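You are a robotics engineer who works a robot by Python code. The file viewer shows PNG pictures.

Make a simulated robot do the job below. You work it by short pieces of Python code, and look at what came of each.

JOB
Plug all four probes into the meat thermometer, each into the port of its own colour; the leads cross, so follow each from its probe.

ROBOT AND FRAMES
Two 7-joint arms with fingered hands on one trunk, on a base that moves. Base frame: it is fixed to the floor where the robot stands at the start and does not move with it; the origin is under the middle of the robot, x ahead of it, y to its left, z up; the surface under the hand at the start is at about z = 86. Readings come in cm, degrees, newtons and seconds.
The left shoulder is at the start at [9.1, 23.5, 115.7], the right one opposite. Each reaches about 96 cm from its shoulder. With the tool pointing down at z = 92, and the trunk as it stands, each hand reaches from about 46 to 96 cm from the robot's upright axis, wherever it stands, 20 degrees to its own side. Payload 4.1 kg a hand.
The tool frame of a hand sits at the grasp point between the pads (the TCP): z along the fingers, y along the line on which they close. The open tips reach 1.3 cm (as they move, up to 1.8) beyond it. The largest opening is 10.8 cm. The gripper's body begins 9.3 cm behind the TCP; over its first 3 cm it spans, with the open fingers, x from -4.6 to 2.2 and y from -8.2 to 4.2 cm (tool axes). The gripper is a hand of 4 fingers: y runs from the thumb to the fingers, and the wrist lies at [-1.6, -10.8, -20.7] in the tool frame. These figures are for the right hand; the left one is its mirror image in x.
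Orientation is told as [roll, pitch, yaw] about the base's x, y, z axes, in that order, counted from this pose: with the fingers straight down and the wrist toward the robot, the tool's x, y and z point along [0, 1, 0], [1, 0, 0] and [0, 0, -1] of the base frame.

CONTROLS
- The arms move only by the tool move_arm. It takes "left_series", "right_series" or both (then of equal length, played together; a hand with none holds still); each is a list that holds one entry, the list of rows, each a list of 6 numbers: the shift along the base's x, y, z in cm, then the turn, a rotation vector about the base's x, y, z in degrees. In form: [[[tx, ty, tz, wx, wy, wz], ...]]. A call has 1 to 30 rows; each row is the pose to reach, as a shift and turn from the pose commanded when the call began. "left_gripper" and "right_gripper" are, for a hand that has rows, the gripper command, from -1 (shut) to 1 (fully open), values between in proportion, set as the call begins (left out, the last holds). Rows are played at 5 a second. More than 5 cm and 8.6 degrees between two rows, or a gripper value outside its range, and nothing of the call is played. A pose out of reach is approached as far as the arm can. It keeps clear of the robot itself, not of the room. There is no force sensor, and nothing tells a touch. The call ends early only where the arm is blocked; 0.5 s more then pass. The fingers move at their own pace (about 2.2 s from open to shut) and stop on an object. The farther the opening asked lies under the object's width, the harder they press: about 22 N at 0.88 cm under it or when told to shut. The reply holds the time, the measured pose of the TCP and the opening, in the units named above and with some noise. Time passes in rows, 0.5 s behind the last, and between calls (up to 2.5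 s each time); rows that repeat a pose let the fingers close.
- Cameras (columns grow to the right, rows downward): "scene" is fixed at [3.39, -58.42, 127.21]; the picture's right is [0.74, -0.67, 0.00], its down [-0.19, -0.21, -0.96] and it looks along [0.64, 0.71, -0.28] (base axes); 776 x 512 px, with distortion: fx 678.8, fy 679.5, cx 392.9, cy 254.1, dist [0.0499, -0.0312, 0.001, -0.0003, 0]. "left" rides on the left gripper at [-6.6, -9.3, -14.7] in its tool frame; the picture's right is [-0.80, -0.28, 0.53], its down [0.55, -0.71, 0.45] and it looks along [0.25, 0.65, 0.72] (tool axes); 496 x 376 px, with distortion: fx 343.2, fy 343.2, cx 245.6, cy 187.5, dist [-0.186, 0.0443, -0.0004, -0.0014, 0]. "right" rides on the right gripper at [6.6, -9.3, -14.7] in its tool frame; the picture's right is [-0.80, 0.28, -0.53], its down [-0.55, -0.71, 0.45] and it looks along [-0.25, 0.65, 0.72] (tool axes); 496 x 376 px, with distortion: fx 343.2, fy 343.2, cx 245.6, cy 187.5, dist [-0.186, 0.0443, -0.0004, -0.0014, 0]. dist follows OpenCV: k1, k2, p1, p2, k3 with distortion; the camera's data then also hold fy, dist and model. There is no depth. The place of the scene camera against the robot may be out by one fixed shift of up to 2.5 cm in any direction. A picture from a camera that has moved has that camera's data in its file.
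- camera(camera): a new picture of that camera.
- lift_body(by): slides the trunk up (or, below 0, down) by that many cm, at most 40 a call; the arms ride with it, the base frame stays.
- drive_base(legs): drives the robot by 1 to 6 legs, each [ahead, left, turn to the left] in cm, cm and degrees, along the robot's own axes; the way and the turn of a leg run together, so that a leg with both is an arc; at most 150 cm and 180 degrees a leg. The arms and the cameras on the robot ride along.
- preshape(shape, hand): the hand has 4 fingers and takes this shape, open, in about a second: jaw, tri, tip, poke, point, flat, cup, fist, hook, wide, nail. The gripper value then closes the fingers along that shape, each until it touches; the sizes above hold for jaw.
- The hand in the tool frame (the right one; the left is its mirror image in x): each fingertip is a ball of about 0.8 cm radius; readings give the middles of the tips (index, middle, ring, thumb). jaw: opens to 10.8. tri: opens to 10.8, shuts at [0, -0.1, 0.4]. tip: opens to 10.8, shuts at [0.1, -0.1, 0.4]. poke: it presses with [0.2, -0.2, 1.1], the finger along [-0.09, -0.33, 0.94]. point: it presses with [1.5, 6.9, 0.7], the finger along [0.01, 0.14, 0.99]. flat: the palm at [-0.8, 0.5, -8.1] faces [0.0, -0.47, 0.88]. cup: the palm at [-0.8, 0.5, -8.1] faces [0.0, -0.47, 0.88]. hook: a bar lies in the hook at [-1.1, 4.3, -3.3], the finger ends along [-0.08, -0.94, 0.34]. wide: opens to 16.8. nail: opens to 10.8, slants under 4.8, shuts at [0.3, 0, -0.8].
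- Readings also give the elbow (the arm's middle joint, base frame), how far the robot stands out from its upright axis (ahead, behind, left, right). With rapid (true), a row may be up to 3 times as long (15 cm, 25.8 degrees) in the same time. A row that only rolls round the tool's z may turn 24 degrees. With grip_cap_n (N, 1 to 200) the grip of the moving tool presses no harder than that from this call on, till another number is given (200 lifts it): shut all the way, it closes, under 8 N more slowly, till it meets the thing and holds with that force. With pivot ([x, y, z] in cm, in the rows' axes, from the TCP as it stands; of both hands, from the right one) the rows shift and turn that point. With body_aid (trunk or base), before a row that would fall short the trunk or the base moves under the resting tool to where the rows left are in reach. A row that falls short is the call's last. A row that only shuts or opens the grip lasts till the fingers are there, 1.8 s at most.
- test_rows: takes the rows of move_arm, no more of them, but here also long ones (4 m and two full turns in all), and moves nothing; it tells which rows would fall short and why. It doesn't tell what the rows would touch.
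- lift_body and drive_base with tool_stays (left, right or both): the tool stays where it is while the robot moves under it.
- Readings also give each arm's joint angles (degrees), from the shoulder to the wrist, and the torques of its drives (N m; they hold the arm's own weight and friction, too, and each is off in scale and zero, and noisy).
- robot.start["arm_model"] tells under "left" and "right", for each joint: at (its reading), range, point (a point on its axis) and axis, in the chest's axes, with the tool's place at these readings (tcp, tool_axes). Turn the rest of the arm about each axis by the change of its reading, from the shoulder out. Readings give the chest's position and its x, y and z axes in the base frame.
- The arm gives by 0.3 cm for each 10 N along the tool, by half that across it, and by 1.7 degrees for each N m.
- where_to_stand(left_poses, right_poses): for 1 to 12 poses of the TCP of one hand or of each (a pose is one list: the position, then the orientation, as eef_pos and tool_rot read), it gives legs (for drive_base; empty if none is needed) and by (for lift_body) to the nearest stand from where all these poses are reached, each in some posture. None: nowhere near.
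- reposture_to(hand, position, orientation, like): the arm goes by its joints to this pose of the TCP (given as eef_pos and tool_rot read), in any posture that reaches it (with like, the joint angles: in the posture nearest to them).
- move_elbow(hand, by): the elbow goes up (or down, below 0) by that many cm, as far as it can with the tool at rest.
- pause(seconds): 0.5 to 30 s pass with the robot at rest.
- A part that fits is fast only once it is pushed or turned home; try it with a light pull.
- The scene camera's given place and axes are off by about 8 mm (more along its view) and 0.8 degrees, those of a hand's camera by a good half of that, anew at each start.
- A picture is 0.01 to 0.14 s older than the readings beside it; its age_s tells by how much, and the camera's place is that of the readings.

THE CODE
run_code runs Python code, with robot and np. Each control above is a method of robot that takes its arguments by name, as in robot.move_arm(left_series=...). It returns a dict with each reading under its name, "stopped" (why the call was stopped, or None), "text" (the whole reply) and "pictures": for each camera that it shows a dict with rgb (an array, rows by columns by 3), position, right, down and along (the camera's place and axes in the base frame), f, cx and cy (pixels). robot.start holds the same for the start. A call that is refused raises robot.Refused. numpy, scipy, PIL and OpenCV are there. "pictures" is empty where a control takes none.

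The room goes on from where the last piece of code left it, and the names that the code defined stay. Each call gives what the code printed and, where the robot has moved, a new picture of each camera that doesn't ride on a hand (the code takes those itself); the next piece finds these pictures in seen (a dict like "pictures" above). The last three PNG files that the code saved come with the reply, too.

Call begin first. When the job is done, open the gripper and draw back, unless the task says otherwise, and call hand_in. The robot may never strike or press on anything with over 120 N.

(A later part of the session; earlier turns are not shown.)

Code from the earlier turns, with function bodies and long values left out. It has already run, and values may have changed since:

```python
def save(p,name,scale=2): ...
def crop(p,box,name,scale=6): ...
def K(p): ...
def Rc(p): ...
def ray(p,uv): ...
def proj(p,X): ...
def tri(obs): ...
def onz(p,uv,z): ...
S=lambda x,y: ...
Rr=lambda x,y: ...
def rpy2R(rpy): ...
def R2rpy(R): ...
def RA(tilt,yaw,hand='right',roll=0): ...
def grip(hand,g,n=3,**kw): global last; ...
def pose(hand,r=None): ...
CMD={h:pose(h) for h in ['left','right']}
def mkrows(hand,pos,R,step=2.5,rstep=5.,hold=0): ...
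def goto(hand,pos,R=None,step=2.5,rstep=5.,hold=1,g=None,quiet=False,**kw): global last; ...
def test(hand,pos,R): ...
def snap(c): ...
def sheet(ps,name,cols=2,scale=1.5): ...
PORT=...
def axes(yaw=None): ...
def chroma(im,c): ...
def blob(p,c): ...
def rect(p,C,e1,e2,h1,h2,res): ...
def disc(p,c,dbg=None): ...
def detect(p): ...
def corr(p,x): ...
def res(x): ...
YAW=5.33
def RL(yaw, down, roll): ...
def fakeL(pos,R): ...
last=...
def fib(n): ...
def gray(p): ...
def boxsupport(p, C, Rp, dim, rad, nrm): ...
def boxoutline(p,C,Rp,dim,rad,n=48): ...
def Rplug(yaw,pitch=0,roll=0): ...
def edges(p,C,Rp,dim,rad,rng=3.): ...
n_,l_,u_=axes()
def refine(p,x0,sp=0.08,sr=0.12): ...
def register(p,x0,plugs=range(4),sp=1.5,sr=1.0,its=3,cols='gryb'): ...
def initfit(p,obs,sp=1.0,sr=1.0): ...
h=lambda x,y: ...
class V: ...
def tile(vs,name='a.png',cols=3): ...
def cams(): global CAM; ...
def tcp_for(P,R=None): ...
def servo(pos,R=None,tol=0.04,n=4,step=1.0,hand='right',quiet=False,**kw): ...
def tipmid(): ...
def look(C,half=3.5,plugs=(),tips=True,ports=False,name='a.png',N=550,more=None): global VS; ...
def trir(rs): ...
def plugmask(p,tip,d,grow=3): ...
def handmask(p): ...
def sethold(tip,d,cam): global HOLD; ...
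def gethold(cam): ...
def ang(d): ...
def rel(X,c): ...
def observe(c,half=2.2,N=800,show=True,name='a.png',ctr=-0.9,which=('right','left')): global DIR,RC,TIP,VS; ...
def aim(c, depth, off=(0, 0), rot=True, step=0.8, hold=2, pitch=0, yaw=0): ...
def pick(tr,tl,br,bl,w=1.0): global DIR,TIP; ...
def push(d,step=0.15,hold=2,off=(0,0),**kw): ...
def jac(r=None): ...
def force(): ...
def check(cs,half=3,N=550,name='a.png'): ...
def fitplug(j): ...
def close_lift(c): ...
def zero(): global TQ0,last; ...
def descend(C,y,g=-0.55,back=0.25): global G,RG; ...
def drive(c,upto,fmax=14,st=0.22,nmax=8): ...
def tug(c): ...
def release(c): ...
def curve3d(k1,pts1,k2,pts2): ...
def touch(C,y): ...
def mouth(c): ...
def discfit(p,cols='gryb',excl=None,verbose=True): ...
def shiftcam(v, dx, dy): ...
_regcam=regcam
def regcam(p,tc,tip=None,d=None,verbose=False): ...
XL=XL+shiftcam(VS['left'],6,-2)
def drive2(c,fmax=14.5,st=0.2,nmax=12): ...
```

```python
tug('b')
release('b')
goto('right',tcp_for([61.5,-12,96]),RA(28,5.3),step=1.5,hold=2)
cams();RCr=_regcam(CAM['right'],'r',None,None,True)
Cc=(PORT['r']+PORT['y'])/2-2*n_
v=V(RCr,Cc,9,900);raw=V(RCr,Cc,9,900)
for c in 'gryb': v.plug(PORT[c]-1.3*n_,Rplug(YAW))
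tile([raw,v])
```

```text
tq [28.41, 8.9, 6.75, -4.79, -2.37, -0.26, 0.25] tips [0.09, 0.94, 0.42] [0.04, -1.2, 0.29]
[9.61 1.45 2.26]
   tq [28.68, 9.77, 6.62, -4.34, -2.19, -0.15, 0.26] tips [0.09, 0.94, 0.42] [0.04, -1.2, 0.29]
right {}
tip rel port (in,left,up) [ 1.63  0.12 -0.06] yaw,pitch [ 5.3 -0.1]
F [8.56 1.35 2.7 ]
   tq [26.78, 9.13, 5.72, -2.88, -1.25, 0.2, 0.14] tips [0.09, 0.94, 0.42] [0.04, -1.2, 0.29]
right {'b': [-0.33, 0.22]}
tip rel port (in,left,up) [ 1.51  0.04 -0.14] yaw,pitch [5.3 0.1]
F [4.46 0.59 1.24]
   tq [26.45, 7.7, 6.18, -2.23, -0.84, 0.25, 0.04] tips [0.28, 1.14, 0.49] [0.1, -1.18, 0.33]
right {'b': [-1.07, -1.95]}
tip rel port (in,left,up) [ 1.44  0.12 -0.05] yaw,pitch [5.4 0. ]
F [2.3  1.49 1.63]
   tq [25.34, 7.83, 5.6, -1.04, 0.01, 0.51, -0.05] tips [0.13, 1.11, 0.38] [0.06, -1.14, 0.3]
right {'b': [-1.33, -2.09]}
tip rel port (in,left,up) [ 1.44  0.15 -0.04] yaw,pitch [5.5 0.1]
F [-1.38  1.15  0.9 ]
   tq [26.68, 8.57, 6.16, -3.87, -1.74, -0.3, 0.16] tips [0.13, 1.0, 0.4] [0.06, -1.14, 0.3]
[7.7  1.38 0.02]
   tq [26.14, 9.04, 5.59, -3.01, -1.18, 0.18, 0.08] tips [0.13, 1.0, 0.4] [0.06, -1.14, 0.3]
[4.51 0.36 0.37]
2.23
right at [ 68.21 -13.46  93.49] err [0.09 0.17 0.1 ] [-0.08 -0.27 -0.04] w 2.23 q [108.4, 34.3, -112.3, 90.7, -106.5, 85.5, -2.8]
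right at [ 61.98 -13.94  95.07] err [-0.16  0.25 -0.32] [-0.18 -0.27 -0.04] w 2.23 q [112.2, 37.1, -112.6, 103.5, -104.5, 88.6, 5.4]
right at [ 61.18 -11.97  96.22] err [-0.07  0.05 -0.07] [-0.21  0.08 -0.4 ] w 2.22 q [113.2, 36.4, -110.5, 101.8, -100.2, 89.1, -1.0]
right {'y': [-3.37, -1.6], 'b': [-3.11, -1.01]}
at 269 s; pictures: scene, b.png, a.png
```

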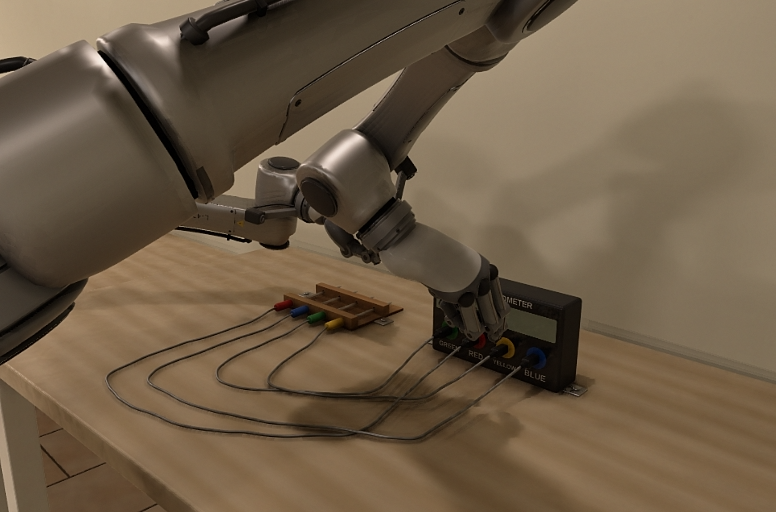

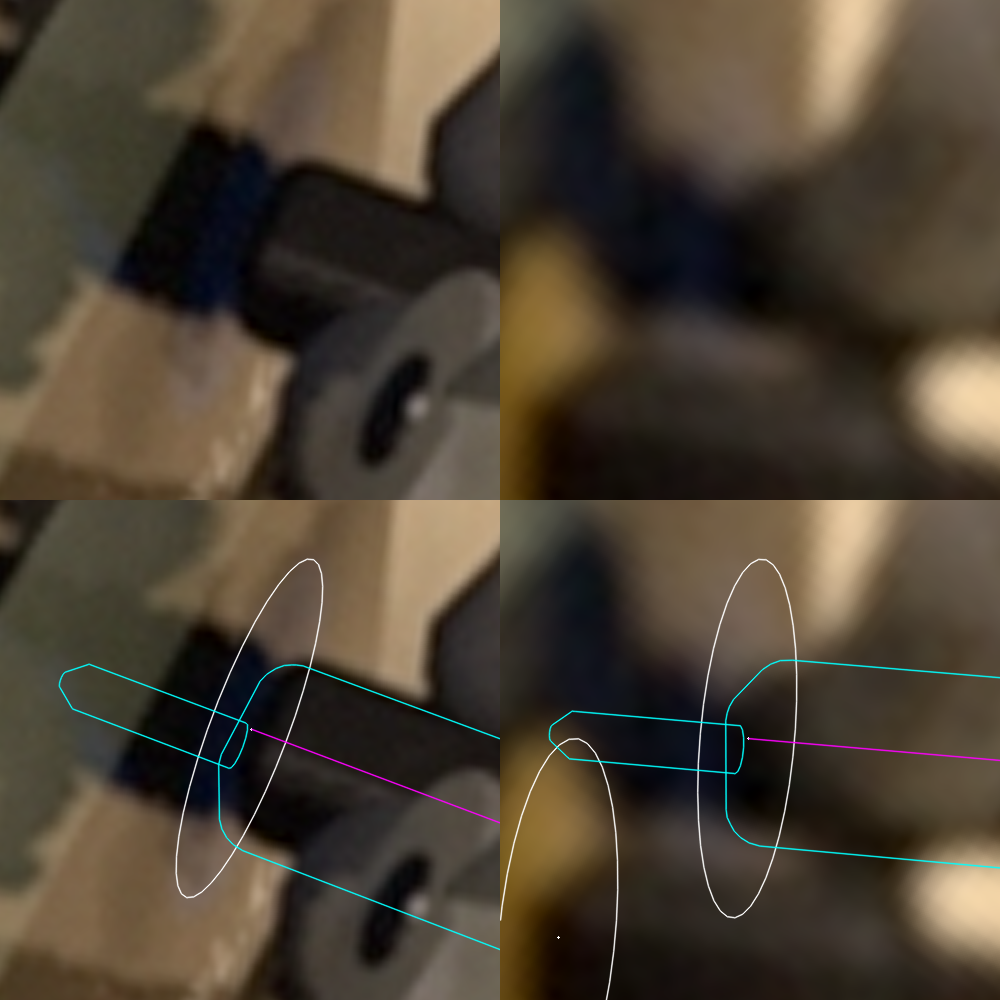

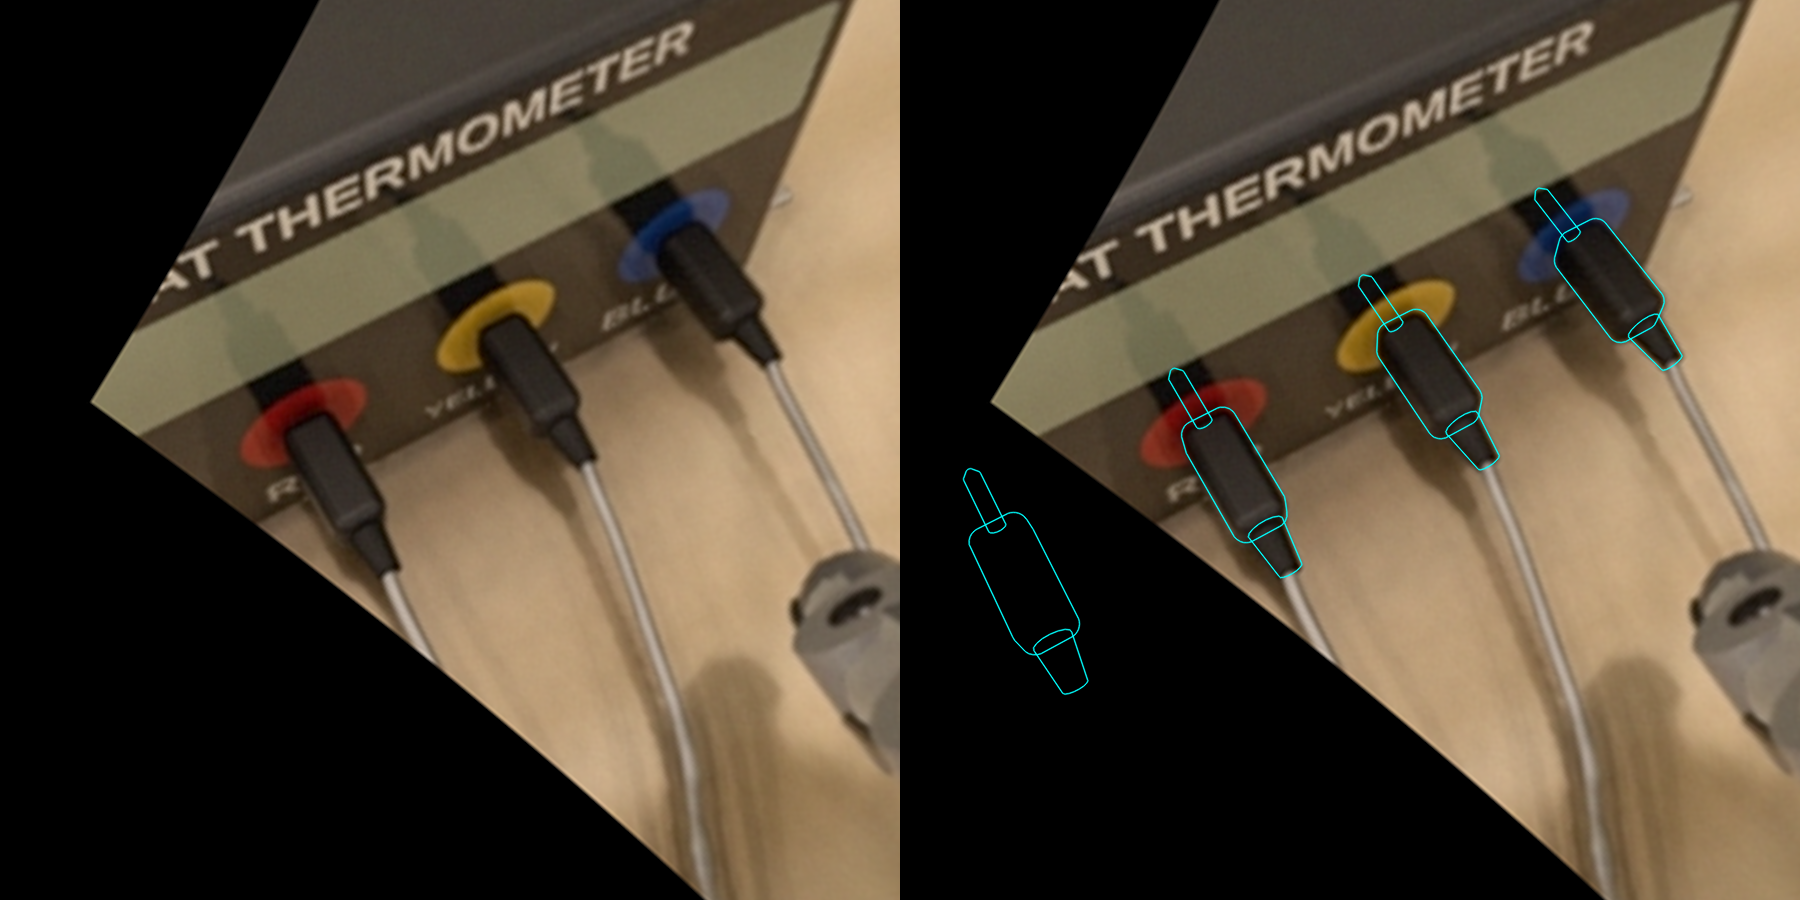

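```python
goto('left',CMD['left'][0]+[-2,4,10],step=2,hold=0)
goto('left',[55,26,116],step=2.5,hold=1)
goto('right',tcp_for([62.5,-4,98.5]),RA(30,5.3),step=1.5,hold=3)
cams();RCr=_regcam(CAM['right'],'r',None,None,True)
v=V(RCr,Cc,9,900);raw=V(RCr,Cc,9,900)
for c in 'gryb': v.plug(PORT[c]-1.3*n_,Rplug(YAW))
tile([raw,v])
```

```text
left at [ 62.98  13.53 106.9 ] err [-0.02  0.03 -0.1 ] [-0.04  0.15  0.38] w 0.02 q [61.9, 68.0, -62.0, 92.5, -21.1, 43.7, 99.8]
left at [ 55.19  25.88 115.95] err [ 0.19 -0.12 -0.05] [-0.04  0.15  0.38] w 0.02 q [55.9, 88.9, -52.8, 99.4, -11.4, 56.3, 99.1]
right at [62.24 -3.9  98.65] err [-0.01  0.12 -0.14] [-0.12  0.19 -0.1 ] w 2.22 q [115.1, 27.2, -106.3, 92.0, -96.6, 92.7, -2.1]
right {'g': [-1.43, -1.24], 'r': [-0.88, -1.52], 'y': [-0.7, -1.35], 'b': [-1.34, -1.18]}
at 275 s; pictures: scene, a.png
```

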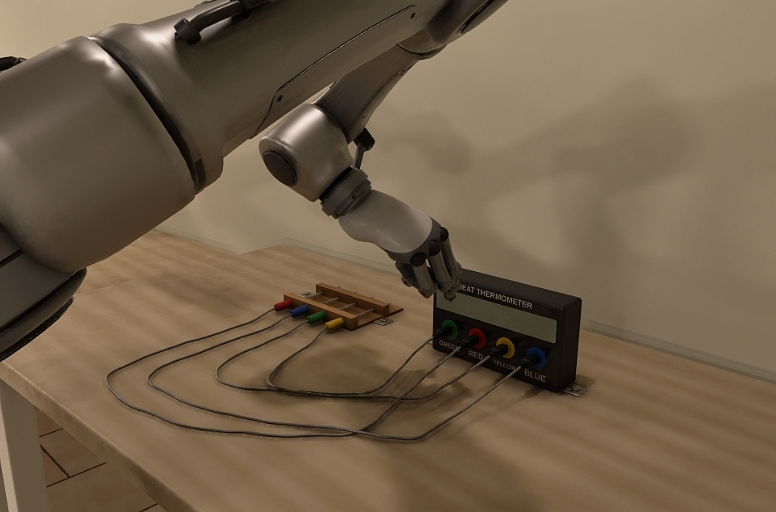

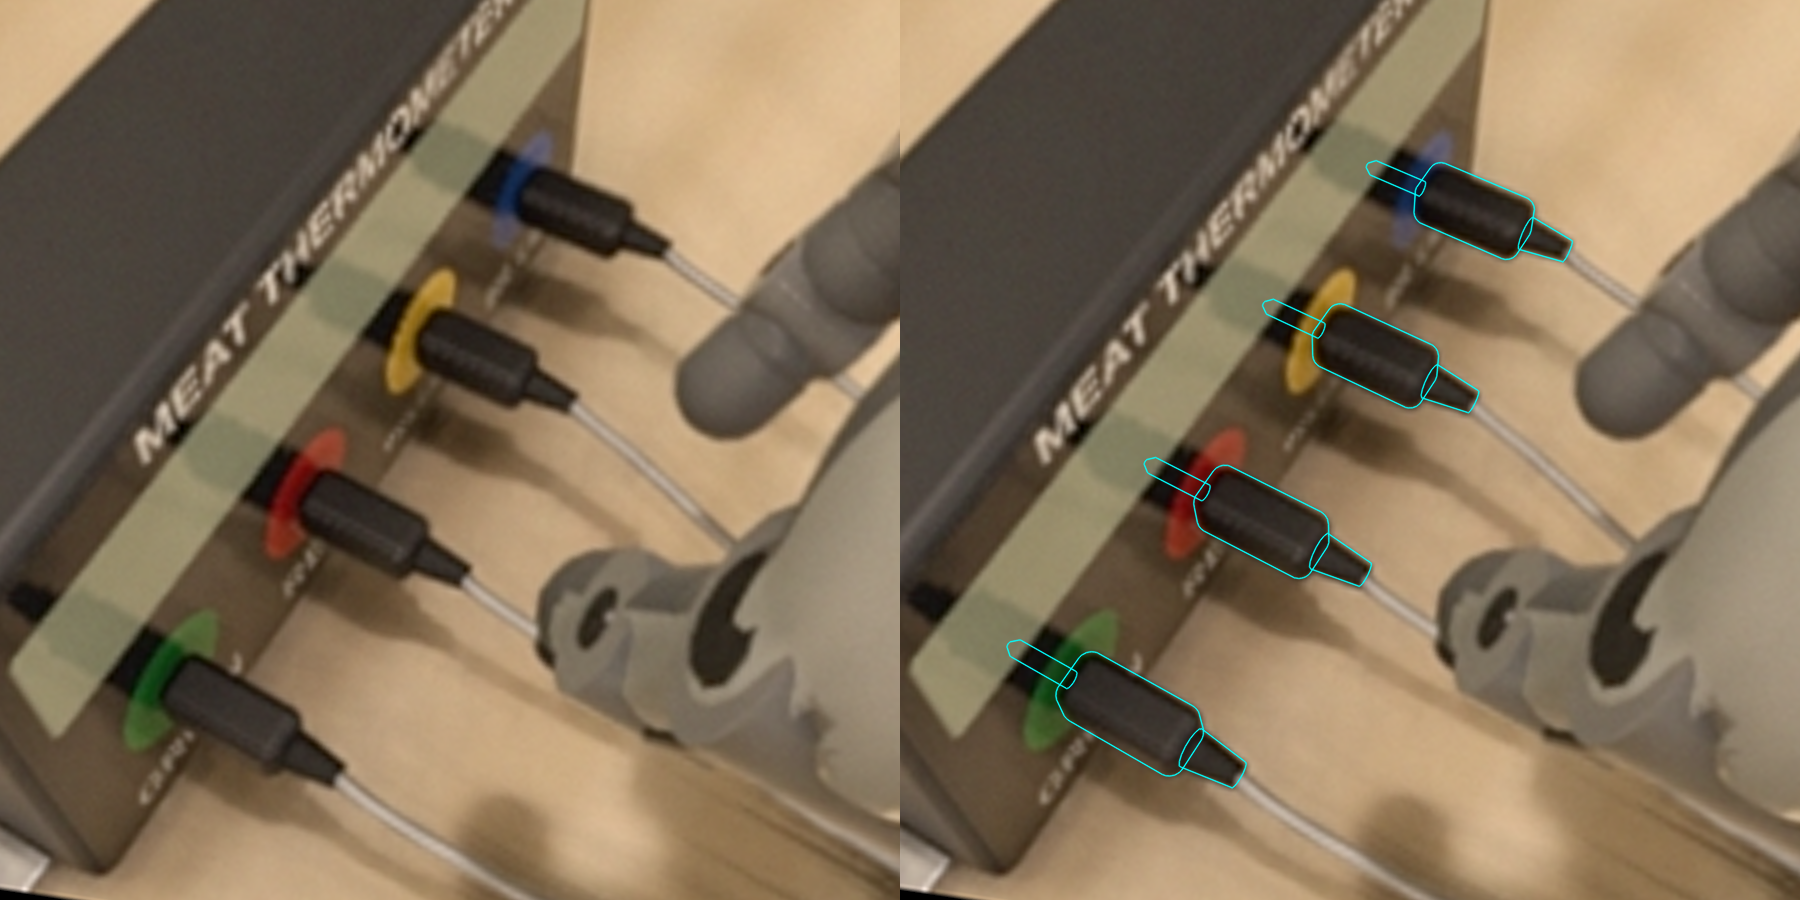

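```python
goto('right',[56,-10,108],RA(30,5.3),step=2,hold=0)
goto('right',[52,-14,116],rpy2R([15,0,-60]),step=2,hold=1)
last=robot.preshape(shape='jaw',hand='right');last=robot.preshape(shape='jaw',hand='left')
grip('right',1,2,grip_cap_n=200);grip('left',1,2)
last=robot.pause(seconds=3)
print(last['right_gripper_width'],last['left_gripper_width'],last['right_eef_pos'],last['left_eef_pos'])
p=snap('scene');crop(p,(90,255,610,460),'a.png',3)
save(snap('left'),'b.png')
```

```text
right at [ 55.95 -10.01 107.92] err [-0.05 -0.01 -0.08] [-0.  0.  0.] w 2.22 q [124.4, 41.4, -104.0, 108.6, -91.0, 96.6, -1.8]
right at [ 51.87 -13.81 115.9 ] err [-0.13  0.19 -0.1 ] [-0.05  0.09 -0.  ] w 2.22 q [130.4, 59.2, -98.6, 113.8, -86.2, 95.0, -42.1]
10.42 10.32 [51.84, -13.83, 115.89] [55.16, 25.75, 115.98]
at 284 s; pictures: scene, a.png, b.png
```

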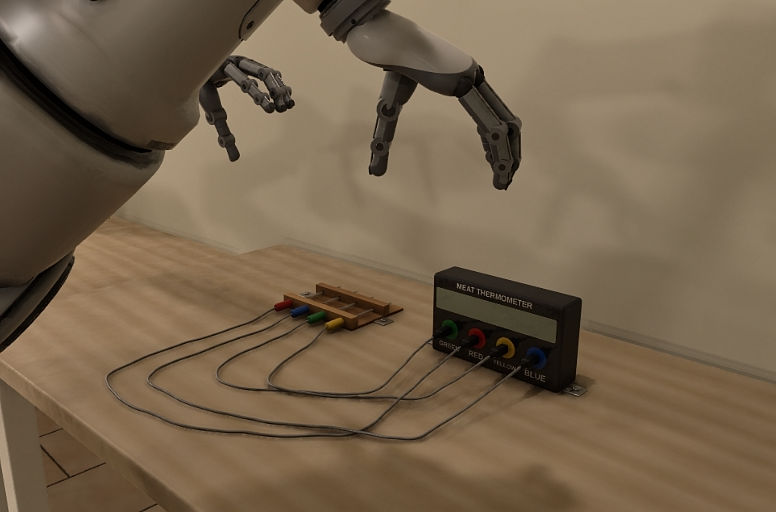

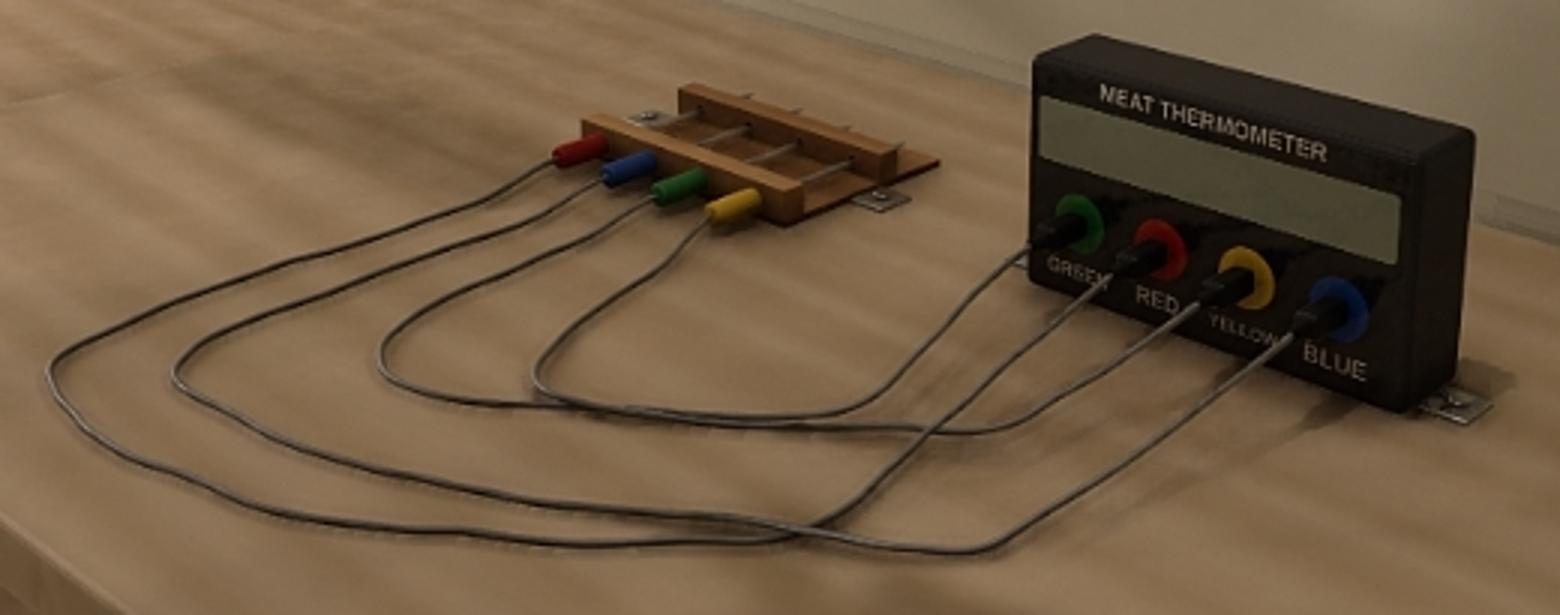

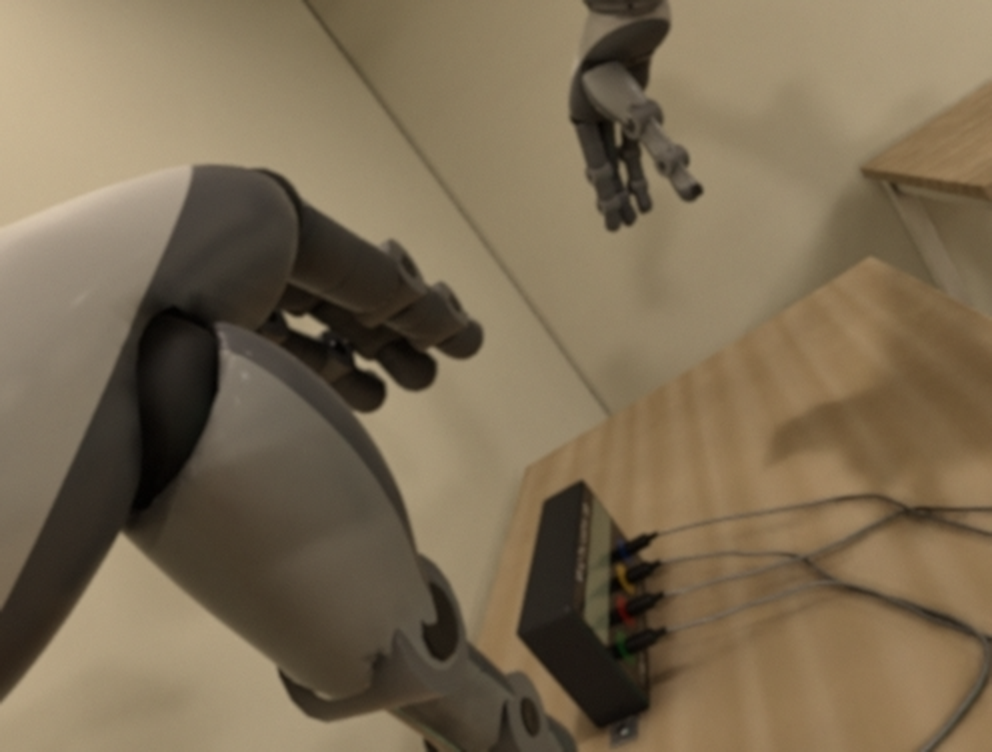

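Request:
hand_in()

```text
Handed in.
```

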